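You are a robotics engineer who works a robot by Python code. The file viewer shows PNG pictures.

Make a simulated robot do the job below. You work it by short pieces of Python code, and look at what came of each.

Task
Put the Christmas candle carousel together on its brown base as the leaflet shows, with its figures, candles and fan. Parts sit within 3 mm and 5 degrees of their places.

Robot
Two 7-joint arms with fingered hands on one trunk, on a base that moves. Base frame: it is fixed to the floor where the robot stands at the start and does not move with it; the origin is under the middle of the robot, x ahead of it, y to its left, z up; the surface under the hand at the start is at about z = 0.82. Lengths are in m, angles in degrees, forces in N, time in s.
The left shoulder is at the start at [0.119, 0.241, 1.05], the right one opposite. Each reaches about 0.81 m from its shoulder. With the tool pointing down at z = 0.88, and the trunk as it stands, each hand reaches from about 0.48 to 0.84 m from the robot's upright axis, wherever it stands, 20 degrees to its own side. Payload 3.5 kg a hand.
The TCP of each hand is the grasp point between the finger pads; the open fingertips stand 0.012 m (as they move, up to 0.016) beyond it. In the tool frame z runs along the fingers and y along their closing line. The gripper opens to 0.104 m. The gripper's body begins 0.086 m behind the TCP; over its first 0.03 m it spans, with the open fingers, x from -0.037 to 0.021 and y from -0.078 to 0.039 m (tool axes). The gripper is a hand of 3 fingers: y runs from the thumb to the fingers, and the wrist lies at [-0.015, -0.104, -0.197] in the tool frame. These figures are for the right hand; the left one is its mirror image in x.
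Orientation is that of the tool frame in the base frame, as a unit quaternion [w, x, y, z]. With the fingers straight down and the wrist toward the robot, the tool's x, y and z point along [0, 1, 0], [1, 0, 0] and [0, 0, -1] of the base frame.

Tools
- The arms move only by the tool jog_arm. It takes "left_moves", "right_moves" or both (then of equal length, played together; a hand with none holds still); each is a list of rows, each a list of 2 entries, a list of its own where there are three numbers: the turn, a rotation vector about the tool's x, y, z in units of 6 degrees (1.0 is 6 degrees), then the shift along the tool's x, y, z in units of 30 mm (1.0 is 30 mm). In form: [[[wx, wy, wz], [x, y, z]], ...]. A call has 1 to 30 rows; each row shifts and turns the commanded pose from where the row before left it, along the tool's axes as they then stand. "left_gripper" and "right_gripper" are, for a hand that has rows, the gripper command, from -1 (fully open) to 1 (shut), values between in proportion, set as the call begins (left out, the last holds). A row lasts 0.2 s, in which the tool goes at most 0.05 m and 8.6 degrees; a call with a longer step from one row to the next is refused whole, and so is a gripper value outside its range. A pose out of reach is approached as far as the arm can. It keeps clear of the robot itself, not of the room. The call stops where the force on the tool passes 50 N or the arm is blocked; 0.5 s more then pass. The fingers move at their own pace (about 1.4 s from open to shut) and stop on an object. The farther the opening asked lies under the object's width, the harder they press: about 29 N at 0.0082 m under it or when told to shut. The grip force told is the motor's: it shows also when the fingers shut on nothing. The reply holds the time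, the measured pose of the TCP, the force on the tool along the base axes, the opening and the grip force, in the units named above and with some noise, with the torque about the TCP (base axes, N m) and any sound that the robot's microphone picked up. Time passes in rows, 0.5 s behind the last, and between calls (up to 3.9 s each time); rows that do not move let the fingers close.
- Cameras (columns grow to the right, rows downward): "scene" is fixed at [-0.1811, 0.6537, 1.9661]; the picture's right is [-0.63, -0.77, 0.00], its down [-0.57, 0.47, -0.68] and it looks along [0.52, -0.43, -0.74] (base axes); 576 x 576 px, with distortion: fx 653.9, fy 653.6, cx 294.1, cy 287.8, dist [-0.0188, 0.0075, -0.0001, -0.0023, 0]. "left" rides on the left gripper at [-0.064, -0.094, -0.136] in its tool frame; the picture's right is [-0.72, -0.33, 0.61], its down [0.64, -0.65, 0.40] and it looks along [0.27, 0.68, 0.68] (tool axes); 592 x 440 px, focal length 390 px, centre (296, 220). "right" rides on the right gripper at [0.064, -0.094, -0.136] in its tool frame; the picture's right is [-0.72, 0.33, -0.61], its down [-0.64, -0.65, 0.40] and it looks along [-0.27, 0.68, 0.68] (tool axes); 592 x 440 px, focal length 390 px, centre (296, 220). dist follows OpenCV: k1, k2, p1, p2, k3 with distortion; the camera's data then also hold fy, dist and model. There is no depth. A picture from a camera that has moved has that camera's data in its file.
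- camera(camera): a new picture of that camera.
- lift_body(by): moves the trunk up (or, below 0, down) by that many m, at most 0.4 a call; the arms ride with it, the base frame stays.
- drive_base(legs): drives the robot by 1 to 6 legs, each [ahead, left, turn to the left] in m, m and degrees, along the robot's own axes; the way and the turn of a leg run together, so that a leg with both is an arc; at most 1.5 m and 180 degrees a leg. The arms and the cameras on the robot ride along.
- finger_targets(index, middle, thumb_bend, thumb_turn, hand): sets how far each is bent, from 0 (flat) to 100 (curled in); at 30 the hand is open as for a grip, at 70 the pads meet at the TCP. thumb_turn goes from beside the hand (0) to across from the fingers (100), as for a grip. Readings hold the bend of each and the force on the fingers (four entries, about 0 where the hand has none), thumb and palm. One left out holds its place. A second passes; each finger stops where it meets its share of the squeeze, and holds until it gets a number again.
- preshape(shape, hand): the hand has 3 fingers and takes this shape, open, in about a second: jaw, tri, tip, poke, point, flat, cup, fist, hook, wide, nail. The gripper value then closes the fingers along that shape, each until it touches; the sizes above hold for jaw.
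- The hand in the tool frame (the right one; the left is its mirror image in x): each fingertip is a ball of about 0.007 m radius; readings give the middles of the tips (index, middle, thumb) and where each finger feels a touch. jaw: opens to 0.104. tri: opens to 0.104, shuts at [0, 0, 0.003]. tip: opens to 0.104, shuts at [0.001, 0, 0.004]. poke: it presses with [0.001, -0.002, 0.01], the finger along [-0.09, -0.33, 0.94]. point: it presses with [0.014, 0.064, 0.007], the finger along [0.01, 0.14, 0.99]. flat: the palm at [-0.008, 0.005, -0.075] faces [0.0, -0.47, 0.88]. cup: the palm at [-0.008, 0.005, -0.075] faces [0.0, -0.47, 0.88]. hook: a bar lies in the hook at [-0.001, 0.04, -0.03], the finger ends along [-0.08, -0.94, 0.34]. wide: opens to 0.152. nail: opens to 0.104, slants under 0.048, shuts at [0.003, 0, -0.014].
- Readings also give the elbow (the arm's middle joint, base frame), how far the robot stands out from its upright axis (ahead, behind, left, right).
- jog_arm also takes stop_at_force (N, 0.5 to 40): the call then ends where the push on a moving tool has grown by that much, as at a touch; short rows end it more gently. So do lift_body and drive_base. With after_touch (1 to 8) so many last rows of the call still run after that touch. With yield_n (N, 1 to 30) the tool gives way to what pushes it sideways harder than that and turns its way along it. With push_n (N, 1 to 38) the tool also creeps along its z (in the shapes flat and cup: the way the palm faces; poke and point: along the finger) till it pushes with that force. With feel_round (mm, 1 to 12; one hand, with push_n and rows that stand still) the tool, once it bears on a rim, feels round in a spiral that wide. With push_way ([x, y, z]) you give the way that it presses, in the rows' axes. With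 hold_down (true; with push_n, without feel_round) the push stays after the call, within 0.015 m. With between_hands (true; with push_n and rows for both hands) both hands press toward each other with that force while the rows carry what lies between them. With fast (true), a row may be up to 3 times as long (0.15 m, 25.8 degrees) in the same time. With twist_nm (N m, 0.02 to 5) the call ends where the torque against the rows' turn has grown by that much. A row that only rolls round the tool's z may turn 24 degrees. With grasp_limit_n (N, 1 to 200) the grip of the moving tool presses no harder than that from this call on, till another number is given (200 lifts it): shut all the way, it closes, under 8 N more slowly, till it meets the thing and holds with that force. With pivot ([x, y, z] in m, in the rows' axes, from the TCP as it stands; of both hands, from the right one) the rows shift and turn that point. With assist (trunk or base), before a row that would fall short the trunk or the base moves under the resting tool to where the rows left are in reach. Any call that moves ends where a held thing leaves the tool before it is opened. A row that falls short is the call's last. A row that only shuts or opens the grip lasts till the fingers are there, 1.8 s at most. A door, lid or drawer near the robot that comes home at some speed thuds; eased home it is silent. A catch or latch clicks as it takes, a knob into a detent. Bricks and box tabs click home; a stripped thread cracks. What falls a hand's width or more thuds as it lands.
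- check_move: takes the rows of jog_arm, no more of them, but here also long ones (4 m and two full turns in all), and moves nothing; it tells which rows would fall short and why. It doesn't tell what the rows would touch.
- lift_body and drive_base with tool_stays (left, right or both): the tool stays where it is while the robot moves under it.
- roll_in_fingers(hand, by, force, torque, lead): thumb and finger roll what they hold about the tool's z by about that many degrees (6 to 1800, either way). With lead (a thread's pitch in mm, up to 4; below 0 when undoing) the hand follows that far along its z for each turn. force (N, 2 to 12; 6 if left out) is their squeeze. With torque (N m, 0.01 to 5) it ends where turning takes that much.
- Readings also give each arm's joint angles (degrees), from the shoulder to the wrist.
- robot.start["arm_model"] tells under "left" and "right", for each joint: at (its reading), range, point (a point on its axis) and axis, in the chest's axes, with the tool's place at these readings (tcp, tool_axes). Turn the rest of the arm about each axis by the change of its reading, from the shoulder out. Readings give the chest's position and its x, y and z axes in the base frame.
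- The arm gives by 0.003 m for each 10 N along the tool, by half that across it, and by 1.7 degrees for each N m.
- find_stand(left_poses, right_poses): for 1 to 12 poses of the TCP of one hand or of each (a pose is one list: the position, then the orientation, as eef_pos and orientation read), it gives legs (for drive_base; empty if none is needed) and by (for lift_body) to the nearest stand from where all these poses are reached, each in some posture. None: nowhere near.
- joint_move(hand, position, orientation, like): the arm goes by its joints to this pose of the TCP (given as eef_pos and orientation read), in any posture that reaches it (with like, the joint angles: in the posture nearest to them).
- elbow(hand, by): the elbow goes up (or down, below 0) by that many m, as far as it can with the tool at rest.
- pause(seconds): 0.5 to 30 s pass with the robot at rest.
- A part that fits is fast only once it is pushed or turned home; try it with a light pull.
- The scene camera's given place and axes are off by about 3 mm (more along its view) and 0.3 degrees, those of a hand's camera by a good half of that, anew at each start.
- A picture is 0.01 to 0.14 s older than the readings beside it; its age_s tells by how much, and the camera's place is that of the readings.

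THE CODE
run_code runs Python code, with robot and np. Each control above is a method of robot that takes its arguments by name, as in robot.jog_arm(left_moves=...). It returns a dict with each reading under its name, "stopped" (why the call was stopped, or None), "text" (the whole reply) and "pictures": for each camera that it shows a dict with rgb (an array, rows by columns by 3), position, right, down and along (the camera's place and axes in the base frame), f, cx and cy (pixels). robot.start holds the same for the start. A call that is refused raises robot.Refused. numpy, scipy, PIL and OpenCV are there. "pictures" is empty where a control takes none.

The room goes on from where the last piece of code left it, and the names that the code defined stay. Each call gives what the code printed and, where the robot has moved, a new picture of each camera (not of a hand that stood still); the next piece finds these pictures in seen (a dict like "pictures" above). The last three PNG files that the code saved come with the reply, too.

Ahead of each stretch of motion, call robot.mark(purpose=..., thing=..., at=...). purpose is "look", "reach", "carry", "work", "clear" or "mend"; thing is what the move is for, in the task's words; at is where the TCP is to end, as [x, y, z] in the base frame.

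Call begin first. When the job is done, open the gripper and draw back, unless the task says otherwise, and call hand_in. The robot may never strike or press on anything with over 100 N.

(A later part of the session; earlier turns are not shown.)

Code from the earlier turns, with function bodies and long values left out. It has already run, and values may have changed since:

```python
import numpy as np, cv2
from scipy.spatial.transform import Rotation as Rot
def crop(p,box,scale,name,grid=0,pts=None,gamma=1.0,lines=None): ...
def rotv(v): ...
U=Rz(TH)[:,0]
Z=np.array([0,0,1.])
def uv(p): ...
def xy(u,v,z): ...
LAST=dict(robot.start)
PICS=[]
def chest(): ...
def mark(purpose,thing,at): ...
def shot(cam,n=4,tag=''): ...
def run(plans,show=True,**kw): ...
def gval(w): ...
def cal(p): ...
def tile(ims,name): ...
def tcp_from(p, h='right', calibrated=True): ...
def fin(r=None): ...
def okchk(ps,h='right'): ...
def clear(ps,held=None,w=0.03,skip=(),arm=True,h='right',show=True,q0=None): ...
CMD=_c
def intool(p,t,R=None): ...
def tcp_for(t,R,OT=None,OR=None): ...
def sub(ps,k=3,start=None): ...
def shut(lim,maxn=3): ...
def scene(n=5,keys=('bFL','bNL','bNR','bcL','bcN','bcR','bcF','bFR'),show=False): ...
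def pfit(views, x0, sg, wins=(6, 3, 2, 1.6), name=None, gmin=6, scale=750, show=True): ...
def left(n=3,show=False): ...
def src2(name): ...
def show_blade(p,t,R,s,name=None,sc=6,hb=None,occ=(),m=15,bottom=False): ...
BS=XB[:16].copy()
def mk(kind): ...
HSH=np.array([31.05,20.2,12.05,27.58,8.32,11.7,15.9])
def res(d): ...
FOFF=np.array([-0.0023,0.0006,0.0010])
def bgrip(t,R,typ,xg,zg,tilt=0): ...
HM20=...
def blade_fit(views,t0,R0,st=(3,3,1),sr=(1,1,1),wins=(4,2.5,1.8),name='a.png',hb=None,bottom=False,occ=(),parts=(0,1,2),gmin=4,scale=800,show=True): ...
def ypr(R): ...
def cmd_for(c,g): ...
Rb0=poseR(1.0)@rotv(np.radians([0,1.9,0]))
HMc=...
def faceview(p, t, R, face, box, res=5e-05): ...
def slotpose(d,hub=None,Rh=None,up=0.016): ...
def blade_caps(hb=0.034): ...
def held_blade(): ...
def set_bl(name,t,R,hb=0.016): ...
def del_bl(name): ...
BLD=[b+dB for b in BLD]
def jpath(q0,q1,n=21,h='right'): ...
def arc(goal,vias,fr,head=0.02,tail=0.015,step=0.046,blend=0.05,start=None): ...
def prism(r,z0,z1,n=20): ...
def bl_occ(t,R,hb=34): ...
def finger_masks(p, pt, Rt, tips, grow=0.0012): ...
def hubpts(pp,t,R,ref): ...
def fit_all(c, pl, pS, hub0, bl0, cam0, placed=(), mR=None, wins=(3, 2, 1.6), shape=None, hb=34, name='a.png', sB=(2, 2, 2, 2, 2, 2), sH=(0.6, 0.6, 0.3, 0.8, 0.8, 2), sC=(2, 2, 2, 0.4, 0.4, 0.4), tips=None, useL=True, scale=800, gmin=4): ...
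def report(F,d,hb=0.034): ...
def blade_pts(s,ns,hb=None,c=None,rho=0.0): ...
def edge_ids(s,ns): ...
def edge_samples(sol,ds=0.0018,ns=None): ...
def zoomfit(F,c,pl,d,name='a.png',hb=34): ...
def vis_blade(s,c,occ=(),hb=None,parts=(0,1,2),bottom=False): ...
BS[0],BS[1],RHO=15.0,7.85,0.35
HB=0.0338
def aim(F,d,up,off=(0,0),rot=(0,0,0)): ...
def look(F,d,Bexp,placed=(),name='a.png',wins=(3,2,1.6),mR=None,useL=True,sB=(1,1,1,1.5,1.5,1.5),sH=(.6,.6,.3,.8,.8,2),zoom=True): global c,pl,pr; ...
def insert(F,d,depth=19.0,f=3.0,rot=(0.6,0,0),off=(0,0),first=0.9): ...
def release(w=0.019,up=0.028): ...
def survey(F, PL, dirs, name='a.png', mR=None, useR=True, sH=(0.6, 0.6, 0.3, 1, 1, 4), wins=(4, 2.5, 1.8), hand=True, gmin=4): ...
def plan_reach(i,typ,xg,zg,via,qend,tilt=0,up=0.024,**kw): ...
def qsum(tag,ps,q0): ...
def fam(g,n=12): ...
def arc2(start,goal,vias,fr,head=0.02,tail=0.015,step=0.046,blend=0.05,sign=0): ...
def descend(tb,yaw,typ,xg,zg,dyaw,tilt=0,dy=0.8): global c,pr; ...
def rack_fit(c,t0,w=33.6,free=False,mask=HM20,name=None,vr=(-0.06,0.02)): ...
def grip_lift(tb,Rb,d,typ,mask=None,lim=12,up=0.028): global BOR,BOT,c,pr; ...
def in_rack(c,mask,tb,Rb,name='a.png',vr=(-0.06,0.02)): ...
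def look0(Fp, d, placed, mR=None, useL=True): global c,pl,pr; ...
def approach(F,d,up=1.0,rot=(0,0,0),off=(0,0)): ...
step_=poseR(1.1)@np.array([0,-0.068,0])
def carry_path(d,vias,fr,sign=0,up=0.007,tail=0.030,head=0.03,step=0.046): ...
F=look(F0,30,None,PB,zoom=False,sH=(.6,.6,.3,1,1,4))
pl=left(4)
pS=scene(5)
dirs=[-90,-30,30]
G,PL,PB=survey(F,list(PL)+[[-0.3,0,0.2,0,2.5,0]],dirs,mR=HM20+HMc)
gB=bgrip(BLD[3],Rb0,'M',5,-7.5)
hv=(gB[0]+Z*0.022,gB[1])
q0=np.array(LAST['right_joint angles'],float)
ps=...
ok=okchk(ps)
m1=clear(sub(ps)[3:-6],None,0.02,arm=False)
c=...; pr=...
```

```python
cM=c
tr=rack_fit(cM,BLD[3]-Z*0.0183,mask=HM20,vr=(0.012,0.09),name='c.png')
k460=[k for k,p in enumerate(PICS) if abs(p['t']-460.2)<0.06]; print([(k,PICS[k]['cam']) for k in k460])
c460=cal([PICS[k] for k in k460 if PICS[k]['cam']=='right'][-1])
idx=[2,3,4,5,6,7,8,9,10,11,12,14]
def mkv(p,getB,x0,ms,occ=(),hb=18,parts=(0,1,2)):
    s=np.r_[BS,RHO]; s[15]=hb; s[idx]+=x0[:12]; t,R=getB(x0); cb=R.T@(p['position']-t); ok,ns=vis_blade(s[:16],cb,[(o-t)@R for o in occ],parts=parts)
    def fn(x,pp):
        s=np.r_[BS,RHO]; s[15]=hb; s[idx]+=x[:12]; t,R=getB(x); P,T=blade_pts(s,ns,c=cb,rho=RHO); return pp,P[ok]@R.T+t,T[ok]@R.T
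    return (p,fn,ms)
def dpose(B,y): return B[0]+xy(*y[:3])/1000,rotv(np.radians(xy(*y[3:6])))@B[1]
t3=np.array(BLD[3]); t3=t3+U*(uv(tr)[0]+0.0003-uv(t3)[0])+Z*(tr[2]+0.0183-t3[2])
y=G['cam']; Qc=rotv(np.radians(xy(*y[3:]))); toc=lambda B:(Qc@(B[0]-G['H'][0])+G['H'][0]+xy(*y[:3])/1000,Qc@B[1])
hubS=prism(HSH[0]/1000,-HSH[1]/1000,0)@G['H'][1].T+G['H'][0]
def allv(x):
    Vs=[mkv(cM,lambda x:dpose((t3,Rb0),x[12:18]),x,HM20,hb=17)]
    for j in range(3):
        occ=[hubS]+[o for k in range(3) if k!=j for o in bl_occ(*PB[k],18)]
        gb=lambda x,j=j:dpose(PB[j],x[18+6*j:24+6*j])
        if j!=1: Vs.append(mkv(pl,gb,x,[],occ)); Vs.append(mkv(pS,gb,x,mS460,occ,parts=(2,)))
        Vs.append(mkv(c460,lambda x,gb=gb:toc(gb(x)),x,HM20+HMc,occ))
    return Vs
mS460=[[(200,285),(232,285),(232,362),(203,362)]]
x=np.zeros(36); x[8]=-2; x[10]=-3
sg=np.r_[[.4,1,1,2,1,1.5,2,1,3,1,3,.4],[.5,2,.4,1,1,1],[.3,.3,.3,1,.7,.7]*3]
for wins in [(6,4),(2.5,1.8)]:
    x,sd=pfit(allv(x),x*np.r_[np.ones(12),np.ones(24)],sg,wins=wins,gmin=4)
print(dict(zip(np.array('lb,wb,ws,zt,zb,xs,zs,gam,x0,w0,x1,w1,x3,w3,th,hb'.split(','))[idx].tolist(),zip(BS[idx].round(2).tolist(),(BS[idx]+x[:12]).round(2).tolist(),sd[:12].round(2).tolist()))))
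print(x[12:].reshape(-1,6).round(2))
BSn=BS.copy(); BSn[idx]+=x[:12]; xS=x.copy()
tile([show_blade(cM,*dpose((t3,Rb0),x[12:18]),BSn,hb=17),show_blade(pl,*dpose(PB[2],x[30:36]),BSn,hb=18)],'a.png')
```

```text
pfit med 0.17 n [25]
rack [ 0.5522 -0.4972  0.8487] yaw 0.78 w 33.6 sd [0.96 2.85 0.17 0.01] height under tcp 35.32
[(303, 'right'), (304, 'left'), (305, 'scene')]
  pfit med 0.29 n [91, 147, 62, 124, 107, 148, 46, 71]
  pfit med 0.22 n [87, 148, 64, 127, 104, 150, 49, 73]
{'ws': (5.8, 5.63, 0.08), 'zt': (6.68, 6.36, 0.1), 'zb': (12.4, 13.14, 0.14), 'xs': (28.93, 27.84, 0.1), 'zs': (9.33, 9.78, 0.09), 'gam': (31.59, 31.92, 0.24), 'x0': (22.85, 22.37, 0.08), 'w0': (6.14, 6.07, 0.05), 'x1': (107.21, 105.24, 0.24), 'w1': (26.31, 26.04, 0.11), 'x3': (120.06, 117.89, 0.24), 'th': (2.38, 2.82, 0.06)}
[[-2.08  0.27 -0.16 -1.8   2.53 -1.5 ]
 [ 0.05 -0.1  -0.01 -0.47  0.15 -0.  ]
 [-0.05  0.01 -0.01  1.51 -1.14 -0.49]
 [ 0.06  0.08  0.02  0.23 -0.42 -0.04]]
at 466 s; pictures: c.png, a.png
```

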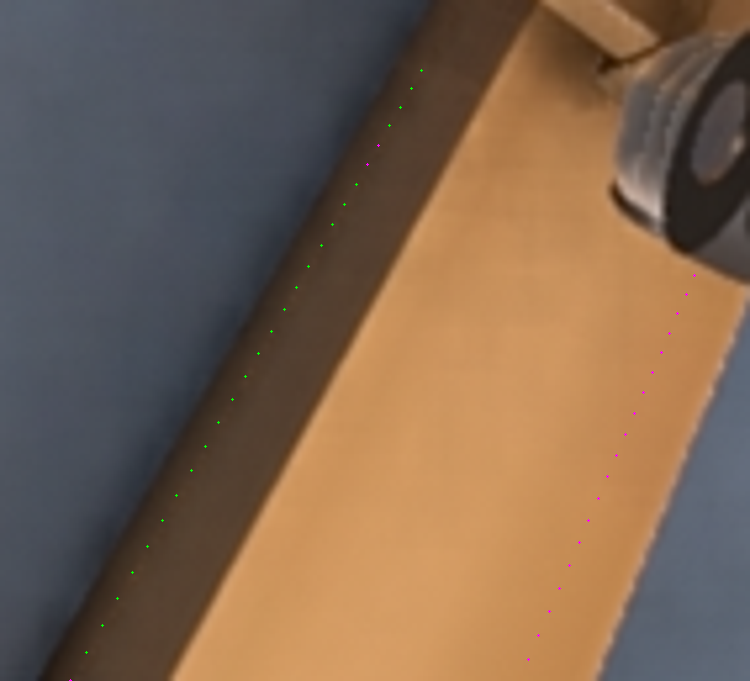

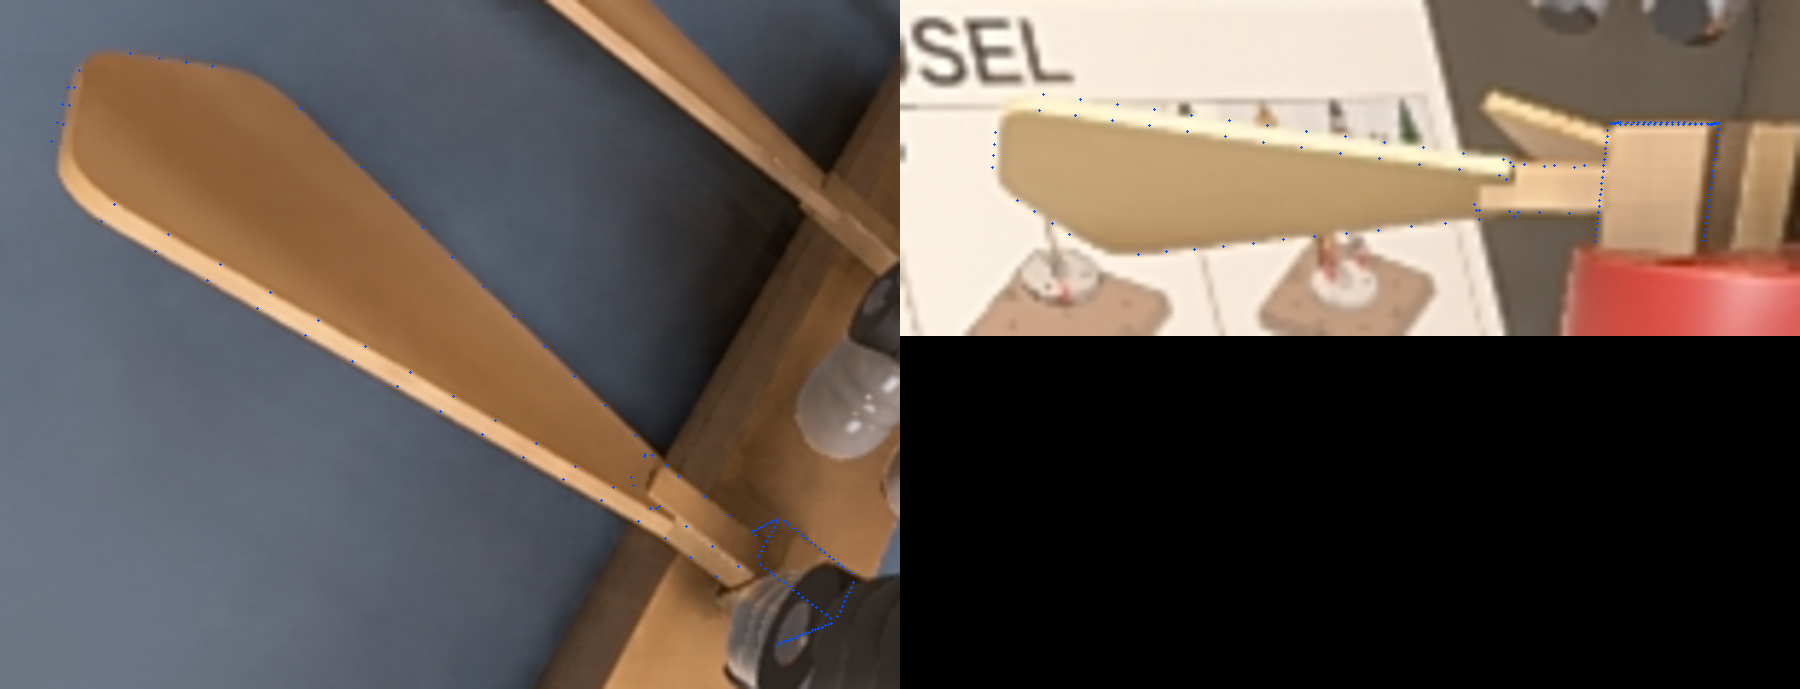

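```python
tr=rack_fit(cM,BLD[3]-Z*0.0183-U*0.007,mask=HM20,vr=(0.012,0.09),name='c.png')
tr=rack_fit(cM,tr,mask=HM20,vr=(0.012,0.09),name='c.png')
t3=np.array(BLD[3]); t3=t3+U*(uv(tr)[0]+0.0003-uv(t3)[0])+Z*(tr[2]+0.0183-t3[2])
BS[idx]=BSn[idx]
tb,Rb=blade_fit([(cM,HM20)],t3,Rb0,st=(.5,3,.3),sr=(1,1,1),wins=(8,5,3,2),hb=17,name=None,parts=(1,2))
x=np.zeros(36); t3=tb; Rb3_=Rb
def allv(x):
    Vs=[mkv(cM,lambda x:dpose((t3,Rb3_),x[12:18]),x,HM20,hb=17)]
    for j in range(3):
        occ=[hubS]+[o for k in range(3) if k!=j for o in bl_occ(*PB[k],18)]
        gb=lambda x,j=j:dpose(PB[j],x[18+6*j:24+6*j])
        if j!=1: Vs.append(mkv(pl,gb,x,[],occ)); Vs.append(mkv(pS,gb,x,mS460,occ,parts=(2,)))
        Vs.append(mkv(c460,lambda x,gb=gb:toc(gb(x)),x,HM20+HMc,occ))
    return Vs
for wins in [(4,),(2.5,1.8)]:
    x,sd=pfit(allv(x),x,sg,wins=wins,gmin=4)
print(dict(zip(np.array('lb,wb,ws,zt,zb,xs,zs,gam,x0,w0,x1,w1,x3,w3,th,hb'.split(','))[idx].tolist(),zip(BS[idx].round(2).tolist(),(BS[idx]+x[:12]).round(2).tolist(),sd[:12].round(2).tolist()))))
print(x[12:].reshape(-1,6).round(2))
BSn=BS.copy(); BSn[idx]+=x[:12]; tb,Rb=dpose((t3,Rb3_),x[12:18]); print(uv(tb),ypr(Rb))
tile([show_blade(cM,tb,Rb,BSn,hb=17),crop(cM,(205,270,285,350),10,None,gamma=0.6)],'a.png')
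```

```text
pfit med 0.06 n [42]
rack [ 0.5458 -0.4972  0.8488] yaw 1.13 w 33.6 sd [0.18 0.32 0.12 0.01] height under tcp 35.23
  pfit med 0.06 n [42]
rack [ 0.5458 -0.4972  0.8488] yaw 1.13 w 33.6 sd [0.18 0.32 0.12 0.01] height under tcp 35.22
  pfit med 0.14 n [67]
blade [ 0.5476 -0.497   0.8676] yaw/pitch/roll [1.41 0.89 0.33] sd [0.11 0.16 0.25 0.15 0.27 0.16]
  pfit med 0.26 n [95, 150, 64, 127, 106, 150, 49, 75]
  pfit med 0.20 n [94, 148, 64, 127, 105, 150, 48, 75]
{'ws': (5.63, 5.58, 0.09), 'zt': (6.36, 6.39, 0.09), 'zb': (13.14, 13.03, 0.13), 'xs': (27.84, 27.9, 0.08), 'zs': (9.78, 9.61, 0.08), 'gam': (31.92, 32.35, 0.24), 'x0': (22.37, 22.42, 0.08), 'w0': (6.07, 6.02, 0.05), 'x1': (105.24, 105.65, 0.21), 'w1': (26.04, 26.24, 0.09), 'x3': (117.89, 118.03, 0.22), 'th': (2.82, 2.73, 0.05)}
[[-0.01  0.56  0.77 -0.44  0.66 -0.36]
 [ 0.07 -0.06 -0.06 -0.38  0.42  0.05]
 [-0.05  0.09 -0.12  1.33 -1.1  -0.54]
 [ 0.01  0.06  0.01 -0.09 -0.51  0.03]]
[ 0.5476 -0.4965  0.8683] [ 1.0493  1.5648 -0.0988]
at 466 s; pictures: c.png, a.png
```

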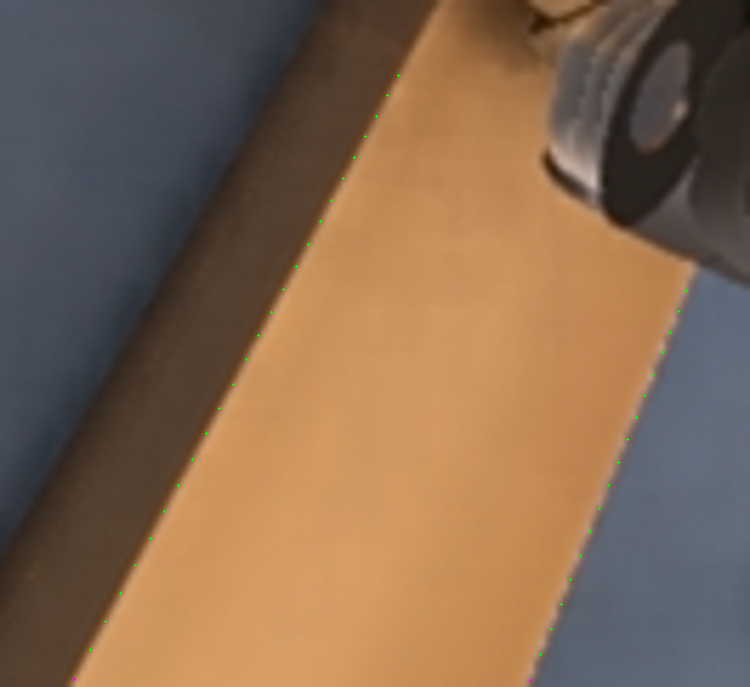

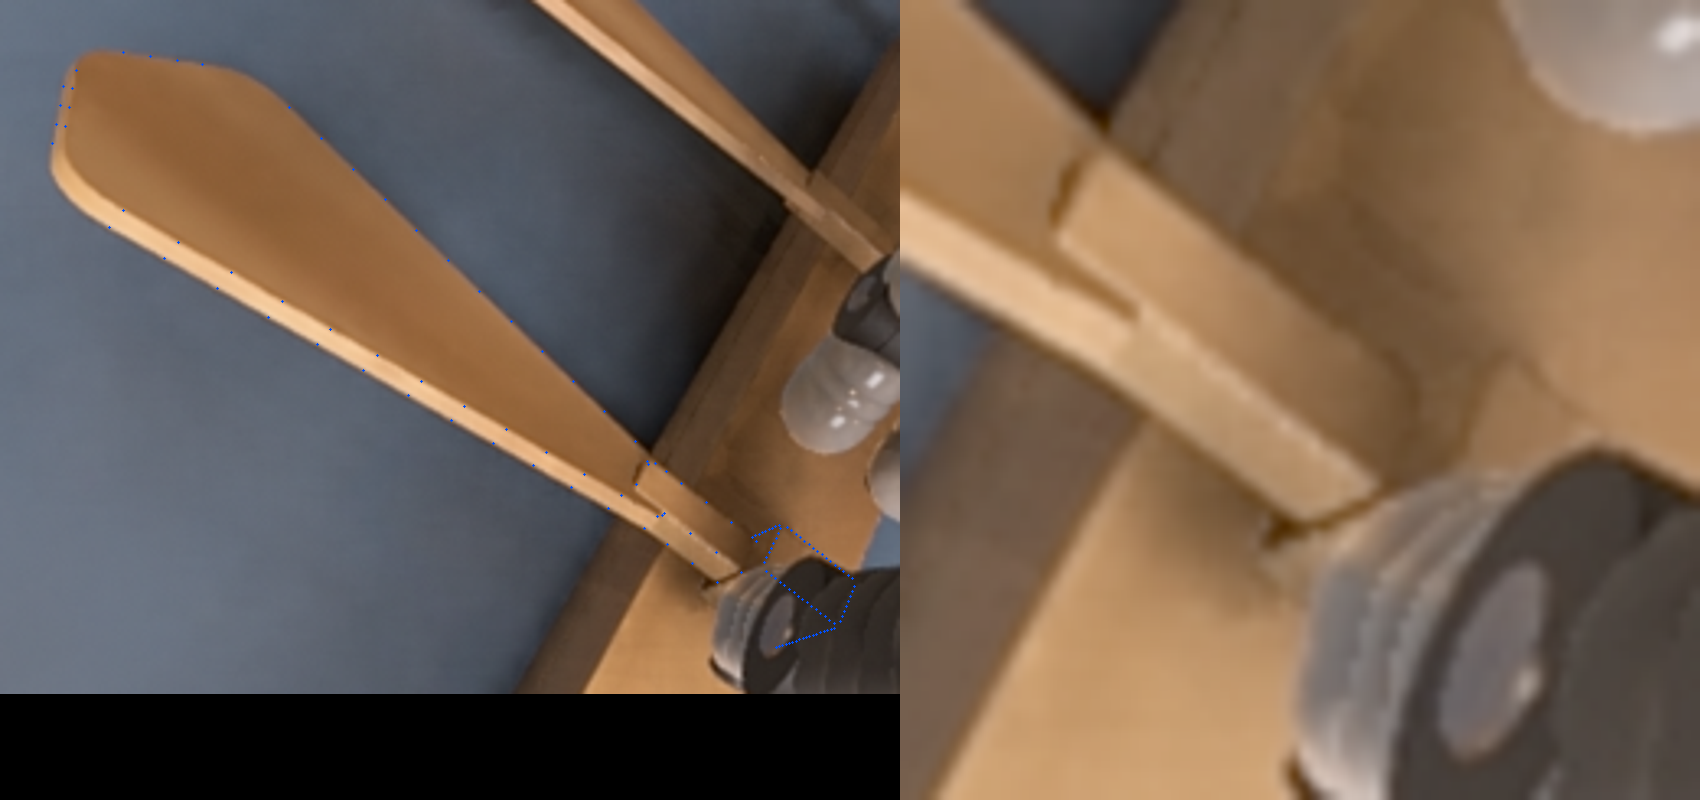

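```python
BS[idx]=BSn[idx]; c=cM
tb=xy(0.5473,-0.4969,0.8677)
descend(tb,1.1,'M',5.0,-7.5,1.0)
def in_rackM(c,mask,tb,Rb,name='a.png'):
    tr=rack_fit(c,tb-Z*0.0189-U*0.0015,mask=mask,vr=(0.015,0.09)); d=c['position']-tb; t0=tb+d/d[2]*(tr[2]+0.0189-tb[2])
    t,R=blade_fit([(c,mask)],t0,Rb,st=(1.5,1.5,0.4),sr=(1.5,1,1.5),hb=17,name=name,wins=(5,3,1.8)); o,oR=intool(c,t,R)
    print('in hand',((o-FOFF)*1000).round(2),Rot.from_matrix((np.diag([-1,1,-1.]) if oR[0,0]<0 else np.diag([1,-1,-1.]))@oR).as_euler('ZYX',degrees=True).round(2)); return t,R,o,oR
tb2,Rb2,o_,R_=in_rackM(c,HM20,tb,Rb)
crop(pr,(200,220,360,360),6.5,'b.png',gamma=0.7)
```

```text
[ -3.5  -0.4 -20.1]
t=467.7 stopped=None
  right uv [ 0.5524 -0.497   0.8641] F [0.9, -0.1, 0.2] M [0.01, 0.01, -0.02] w 0.0169 gf 0.0 q [103.7, 96.2, -126.9, 92.2, 55.9, -81.8, 127.6]
  >> right joints allow a turn about the tool's z of: [80.0, -80.0]
   right n 5 meas-cmd mm [-0.5  0.3 -0.4] deg [ 0.13 -0.32 -0.03]
  tips [[0.0059, 0.0164, 0.004], [-0.0108, 0.0169, 0.0044], [0.0001, -0.0172, 0.003]] ff [0.0, 0.0, 0.0, 0.0, 0.0, 0.0] bend [62.0, 63.0, 63.0, 100.0] touch None
  pfit med 0.04 n [41]
rack [ 0.5466 -0.4969  0.8511] yaw 1.14 w 33.6 sd [0.16 0.26 0.11 0.01] height under tcp 15.5
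  pfit med 0.18 n [105]
blade [ 0.5482 -0.4972  0.8701] yaw/pitch/roll [ 1.39  1.12 -0.  ] sd [0.08 0.13 0.18 0.12 0.21 0.14]
in hand [-4.92 -1.15 -4.31] [-0.84 -0.39 -0.08]
at 468 s; pictures: scene, right, a.png, b.png
```

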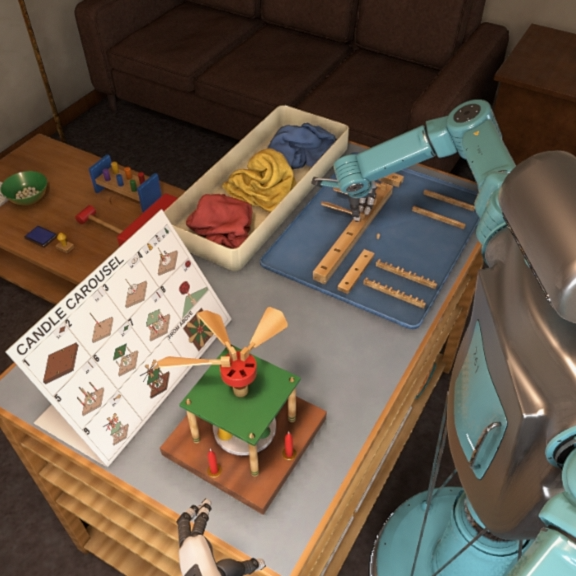

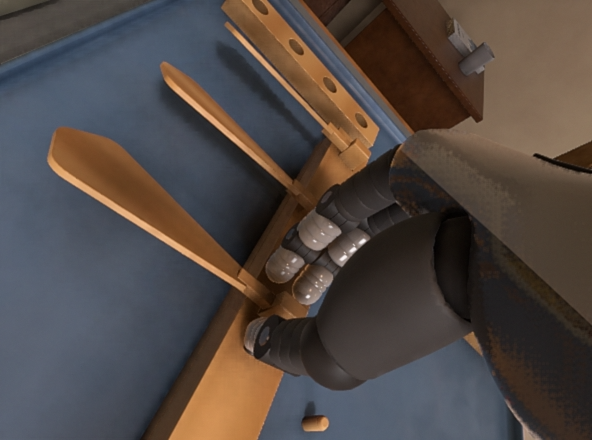

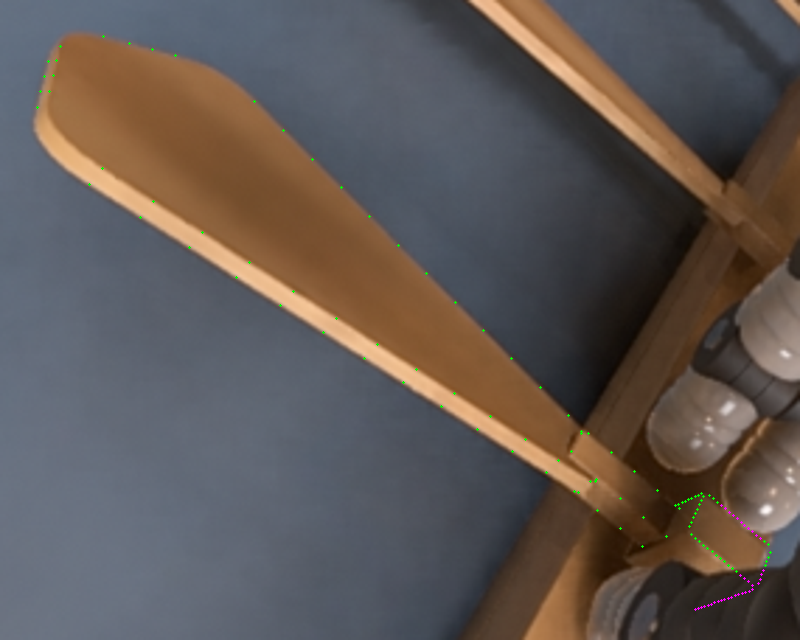

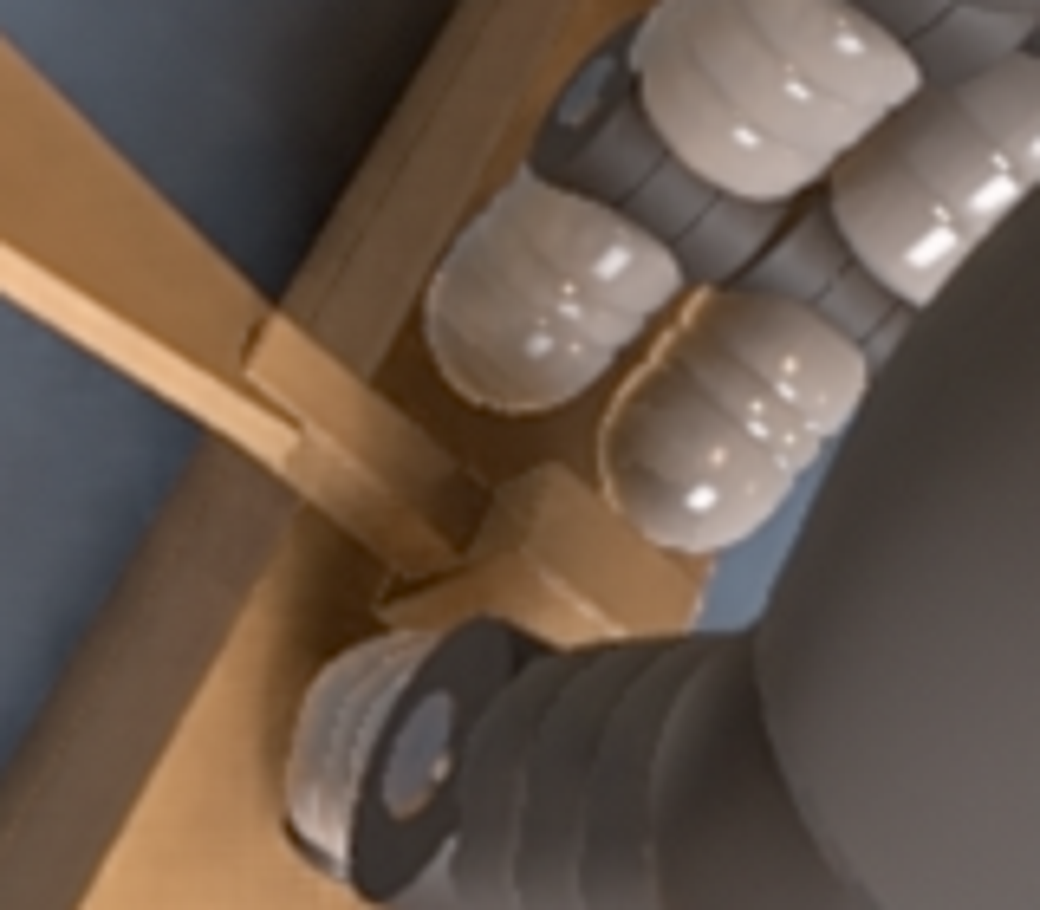

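```python
shut(12); pr=shot('right',3); c=cal(pr)
crop(pr,(200,220,360,360),6.5,'b.png',gamma=0.7)
HMm=[[(200+a/6.5,220+b/6.5) for a,b in [(320,680),(335,590),(400,528),(480,528),(520,505),(560,520),(600,540),(580,480),(640,385),(560,480),(470,470),(380,440),(375,370),(470,260),(540,130),(720,-10),(2600,-1400),(2600,1430),(2080,1430),(1740,880),(1290,920),(1000,1030),(880,1035),(780,1000),(660,915),(490,845),(330,750)]]]
tb3,Rb3,BOT,BOR=in_rackM(c,HMm,tb2,Rb2)
```

```text
t=469.0 stopped=None
  right uv [ 0.5525 -0.4969  0.8643] F [0.4, -1.1, 0.3] M [0.03, -0.05, -0.01] w 0.003 gf 12.3 q [103.8, 96.3, -126.9, 92.3, 55.9, -81.9, 127.5]
  >> right joints allow a turn about the tool's z of: [80.0, -80.0]
   right n 2 meas-cmd mm [-0.6  0.4 -0.2] deg [ 0.16 -0.24 -0.01]
  tips [[0.0063, 0.0083, 0.0038], [-0.0111, 0.0096, 0.0045], [-0.0004, -0.0082, 0.0028]] ff [7.4, 3.7, 0.0, 0.0, 10.8, 0.0] bend [70.0, 68.0, 69.0, 100.0] touch [[0.0063, 0.0028, 0.004], [-0.0111, 0.0038, 0.0037], [-0.0002, -0.0045, 0.0028]]
  pfit med 0.05 n [43]
rack [ 0.5465 -0.4972  0.8511] yaw 1.11 w 33.6 sd [0.16 0.26 0.11 0.01] height under tcp 15.68
  pfit med 0.12 n [70]
blade [ 0.5481 -0.4974  0.8707] yaw/pitch/roll [1.26 1.07 0.88] sd [0.09 0.17 0.22 0.12 0.23 0.16]
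in hand [-5.05 -0.87 -4.67] [-0.96 -0.41  0.78]
at 469 s; pictures: scene, right, b.png, a.png
```

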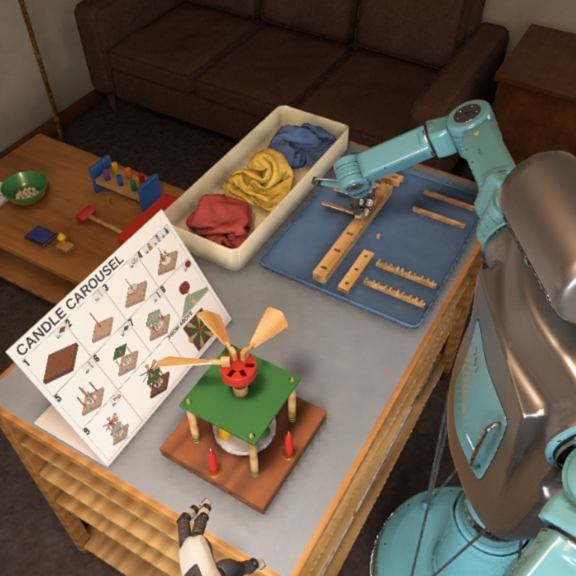

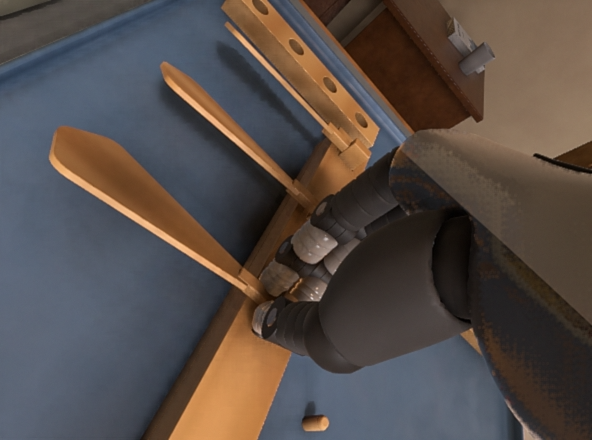

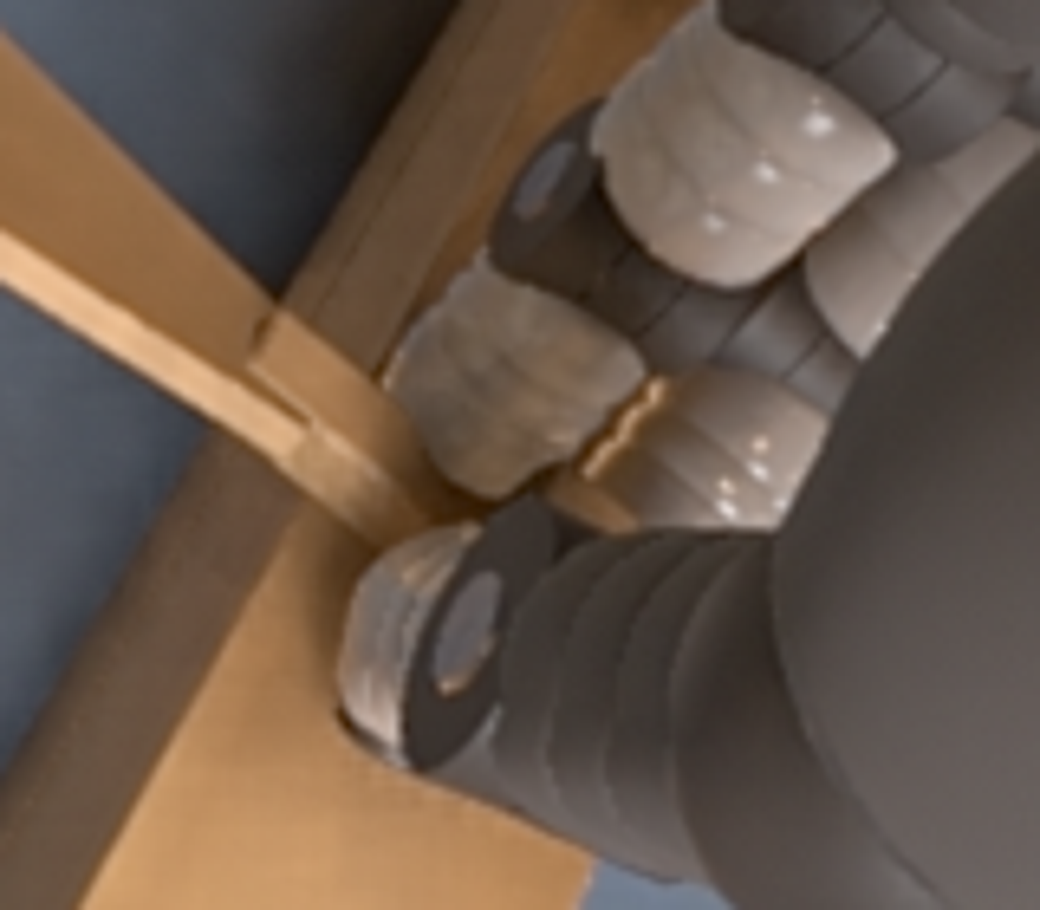

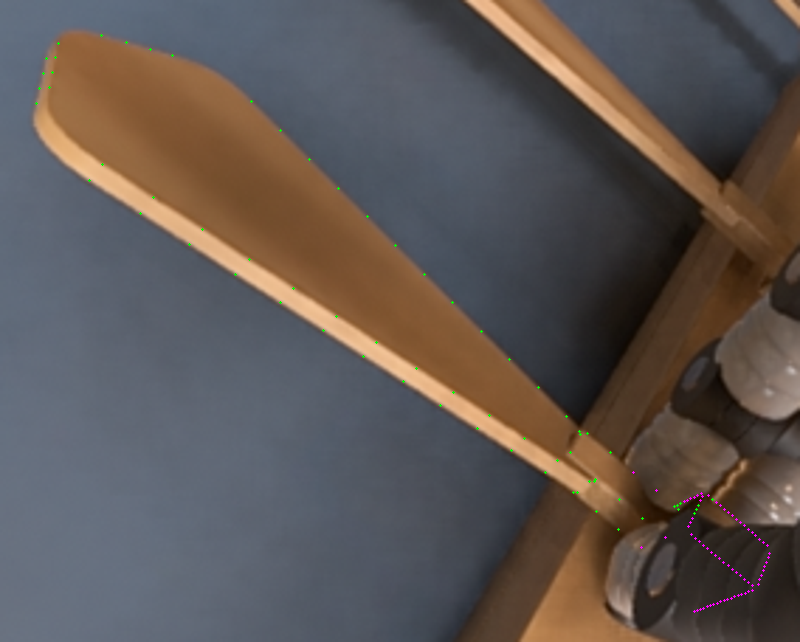

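```python
del_bl('bl3')
ts,Rs=slotpose(-150,up=HB+0.023); goal=tcp_for(ts,Rs,BOT,BOR)
mark('carry','blade',goal[0]-Z*0.0386)
p0,R0=CMD['right']; r=run({'right':[(p0+Z*h,R0) for h in (0.003,0.010,0.021,0.031,0.036)]}); fin()
pr=shot('right',3); c=cal(pr); pt,Rt=tcp_from(c)
t_,R_=blade_fit([(c,HMm)],pt+Rt@BOT,Rt@BOR,st=(.5,.5,.5),sr=(2,2,2),hb=33.8,bottom=True,wins=(8,4,2)); BOT,BOR=intool(c,t_,R_)
print(((BOT-FOFF)*1000).round(2),Rot.from_matrix(np.diag([1,-1,-1.])@BOR).as_euler('ZYX',degrees=True).round(2))
crop(pr,(200,220,360,360),6.5,'b.png',gamma=0.7)
goal=tcp_for(ts,Rs,BOT,BOR); q0=np.array(LAST['right_joint angles'],float)
ps=arc2(CMD['right'],goal,[xy(0.57,-0.38,0.95),xy(0.56,-0.17,1.05),xy(0.49,0.0,1.145)],(0.15,0.5,0.8),head=0.006,tail=0.016,blend=0.04,sign=1,step=0.048)
qsum('',ps,q0); clear(sub(ps)[3:-6],held_blade(),0.006,arm=False); clear(ps,held_blade(),0.006)
```

```text
t=470.4 stopped=None
  right uv [ 0.5537 -0.4968  0.9014] F [0.4, 0.6, 0.2] M [0.0, -0.01, 0.03] w 0.0027 gf 11.5 q [105.4, 100.0, -120.2, 95.7, 54.6, -89.1, 123.1]
  >> right joints allow a turn about the tool's z of: [90.0, -80.0]
   right n 5 meas-cmd mm [-0.1  0.3  0.3] deg [ 0.15 -0.15 -0.05]
  tips [[0.0063, 0.0083, 0.0038], [-0.0115, 0.0087, 0.004], [-0.0004, -0.0082, 0.0028]] ff [7.8, 3.5, 0.0, 0.1, 11.0, 0.0] bend [69.0, 69.0, 69.0, 100.0] touch [[0.0057, 0.0026, 0.0039], [-0.0111, 0.0043, 0.0044], [0.0004, -0.0043, 0.0035]]
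  pfit med 0.21 n [97]
blade [ 0.5479 -0.497   0.9051] yaw/pitch/roll [0.55 1.68 2.26] sd [0.09 0.1  0.12 0.12 0.17 0.12]
[-5.21 -1.15 -4.76] [-1.74  0.22  2.21]
 n 28 J2max 101.0 dq 9.0 margin 16.0 J4 minJ6 61.0 err 0.0032 self 0.128 [105.  35. -88.  86. 123. -65. -41.]
clear: held-f0k 23@74, held-f0 26@49, held-brack 30@0, held-f0s 30@74, held-f1k 33@74, held-hubb 41@74
clear: held-f0k 9@27, held-f1k 20@27, held-hubb 22@27, held-f0s 22@27, held-hub 25@27, hand-f0k 25@27
at 470 s; pictures: scene, right, a.png, b.png
```

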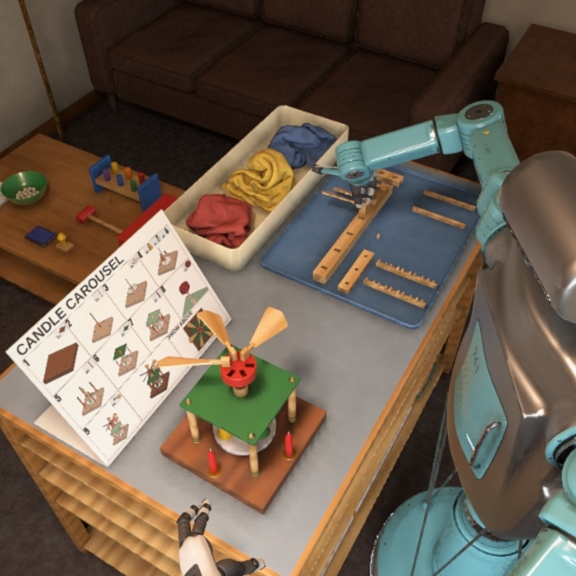

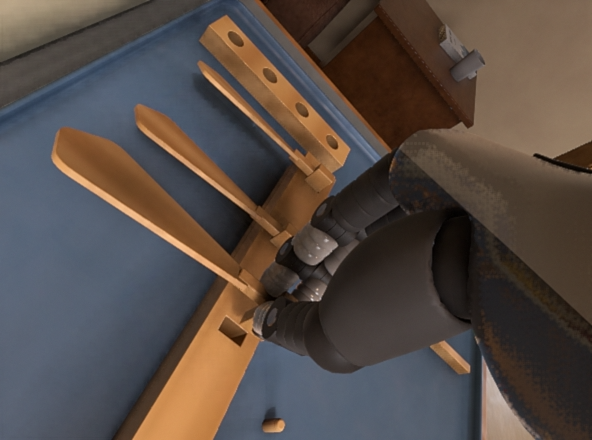

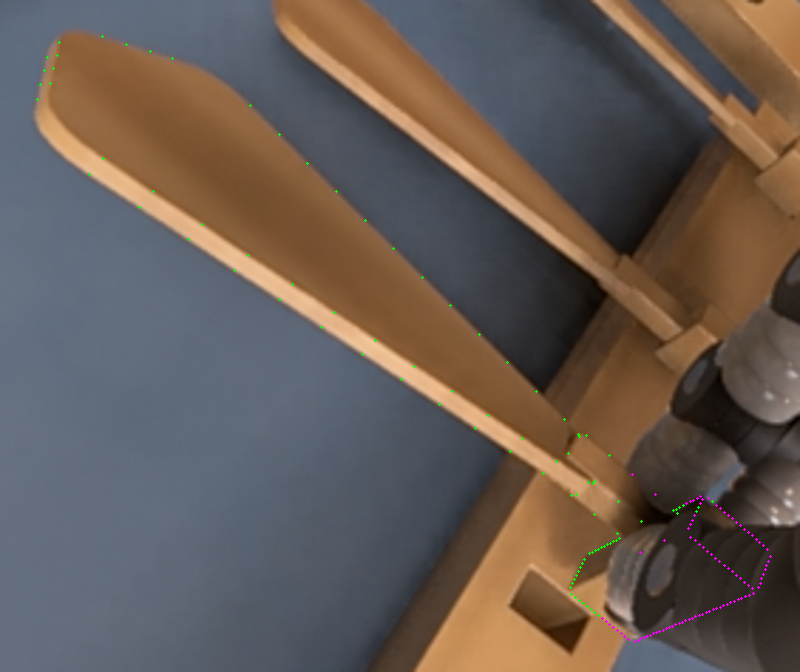

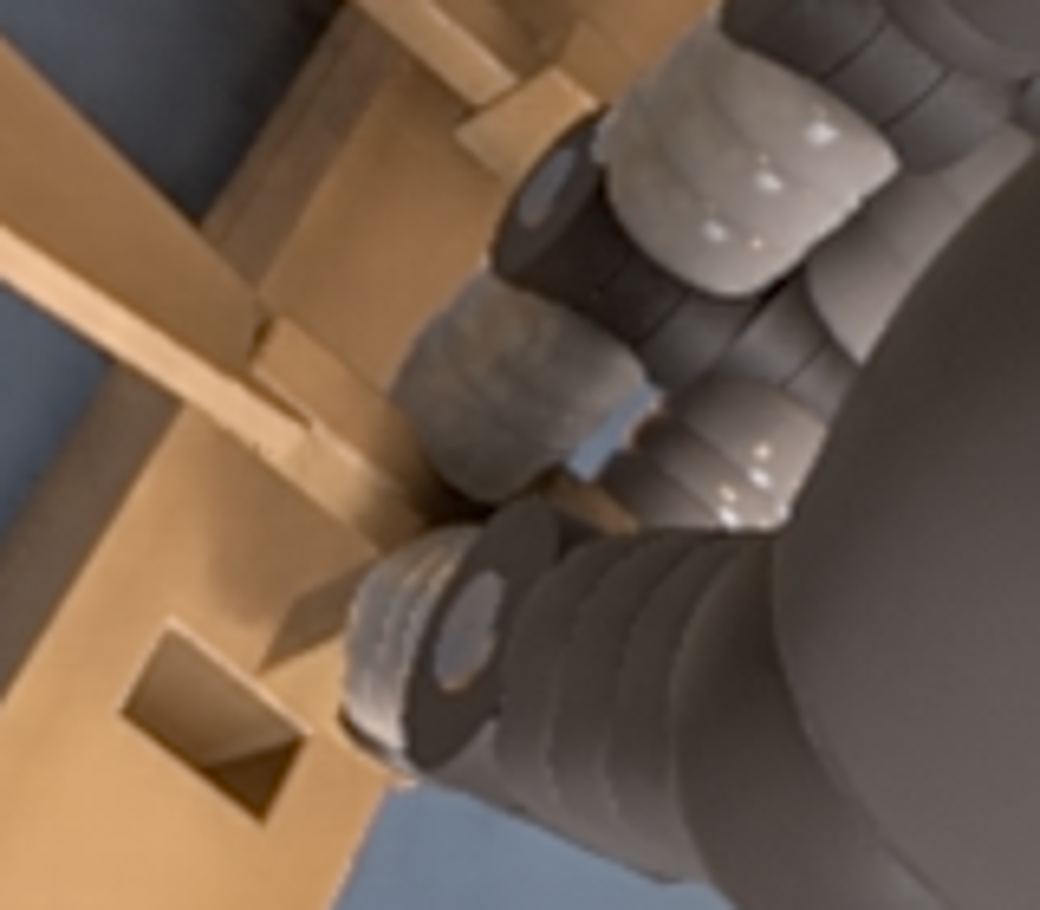

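```python
if okchk(ps):
    r=run({'right':ps}); fin()
    Fp=dict(G); Fp['ot'],Fp['oR']=BOT,BOR
    crop(shot('right',2),(0,100,400,440),2.5,'c.png',gamma=0.8)
    F=look0(Fp,-150,PB,mR=HMm)
```

```text
t=476.5 stopped=None
  right uv [0.4423 0.1485 1.1113] F [-0.4, 0.1, -0.5] M [0.0, -0.03, 0.02] w 0.0018 gf 12.0 q [102.6, 34.9, -84.2, 85.2, 120.5, -67.5, -40.2]
  >> right joints allow a turn about the tool's z of: [220.0, -70.0]
   right n 28 meas-cmd mm [0.5 0.8 0.1] deg [-0.01  0.01  0.04]
  tips [[0.0052, 0.0069, 0.0046], [-0.0106, 0.0091, 0.0041], [-0.0004, -0.0082, 0.0028]] ff [7.4, 3.7, 0.0, 0.0, 11.0, 0.0] bend [70.0, 69.0, 69.0, 100.0] touch [[0.0048, 0.0031, 0.0034], [-0.0107, 0.0047, 0.0037], [-0.001, -0.0032, 0.0026]]
  pfit med 0.25 n [77]
  pfit med 0.28 n [97]
blade [0.4508 0.1507 1.1145] yaw/pitch/roll [-150.29    0.06   -2.42] sd [0.06 0.13 0.13 0.16 0.13 0.14]
  pfit med 0.21 n [196]
  pfit med 0.21 n [195, 235]
hub [0.4657 0.1625 1.0576] [-0.37  2.48  1.43] cam [ 0.87  2.37 -0.99 -0.73 -0.34 -0.44]
tenon end in slot frame (out,ccw,up) [ 1.11  1.77 22.14] yaw/pitch/roll [ 0.79  0.9  -0.57] sd [0.28 0.36 0.04 0.17 0.12 0.38]
in hand [-5.9  -0.55 -3.23] [-1.01  0.43  1.85]
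at 476 s; pictures: scene, right, c.png, b.png, a.png
```

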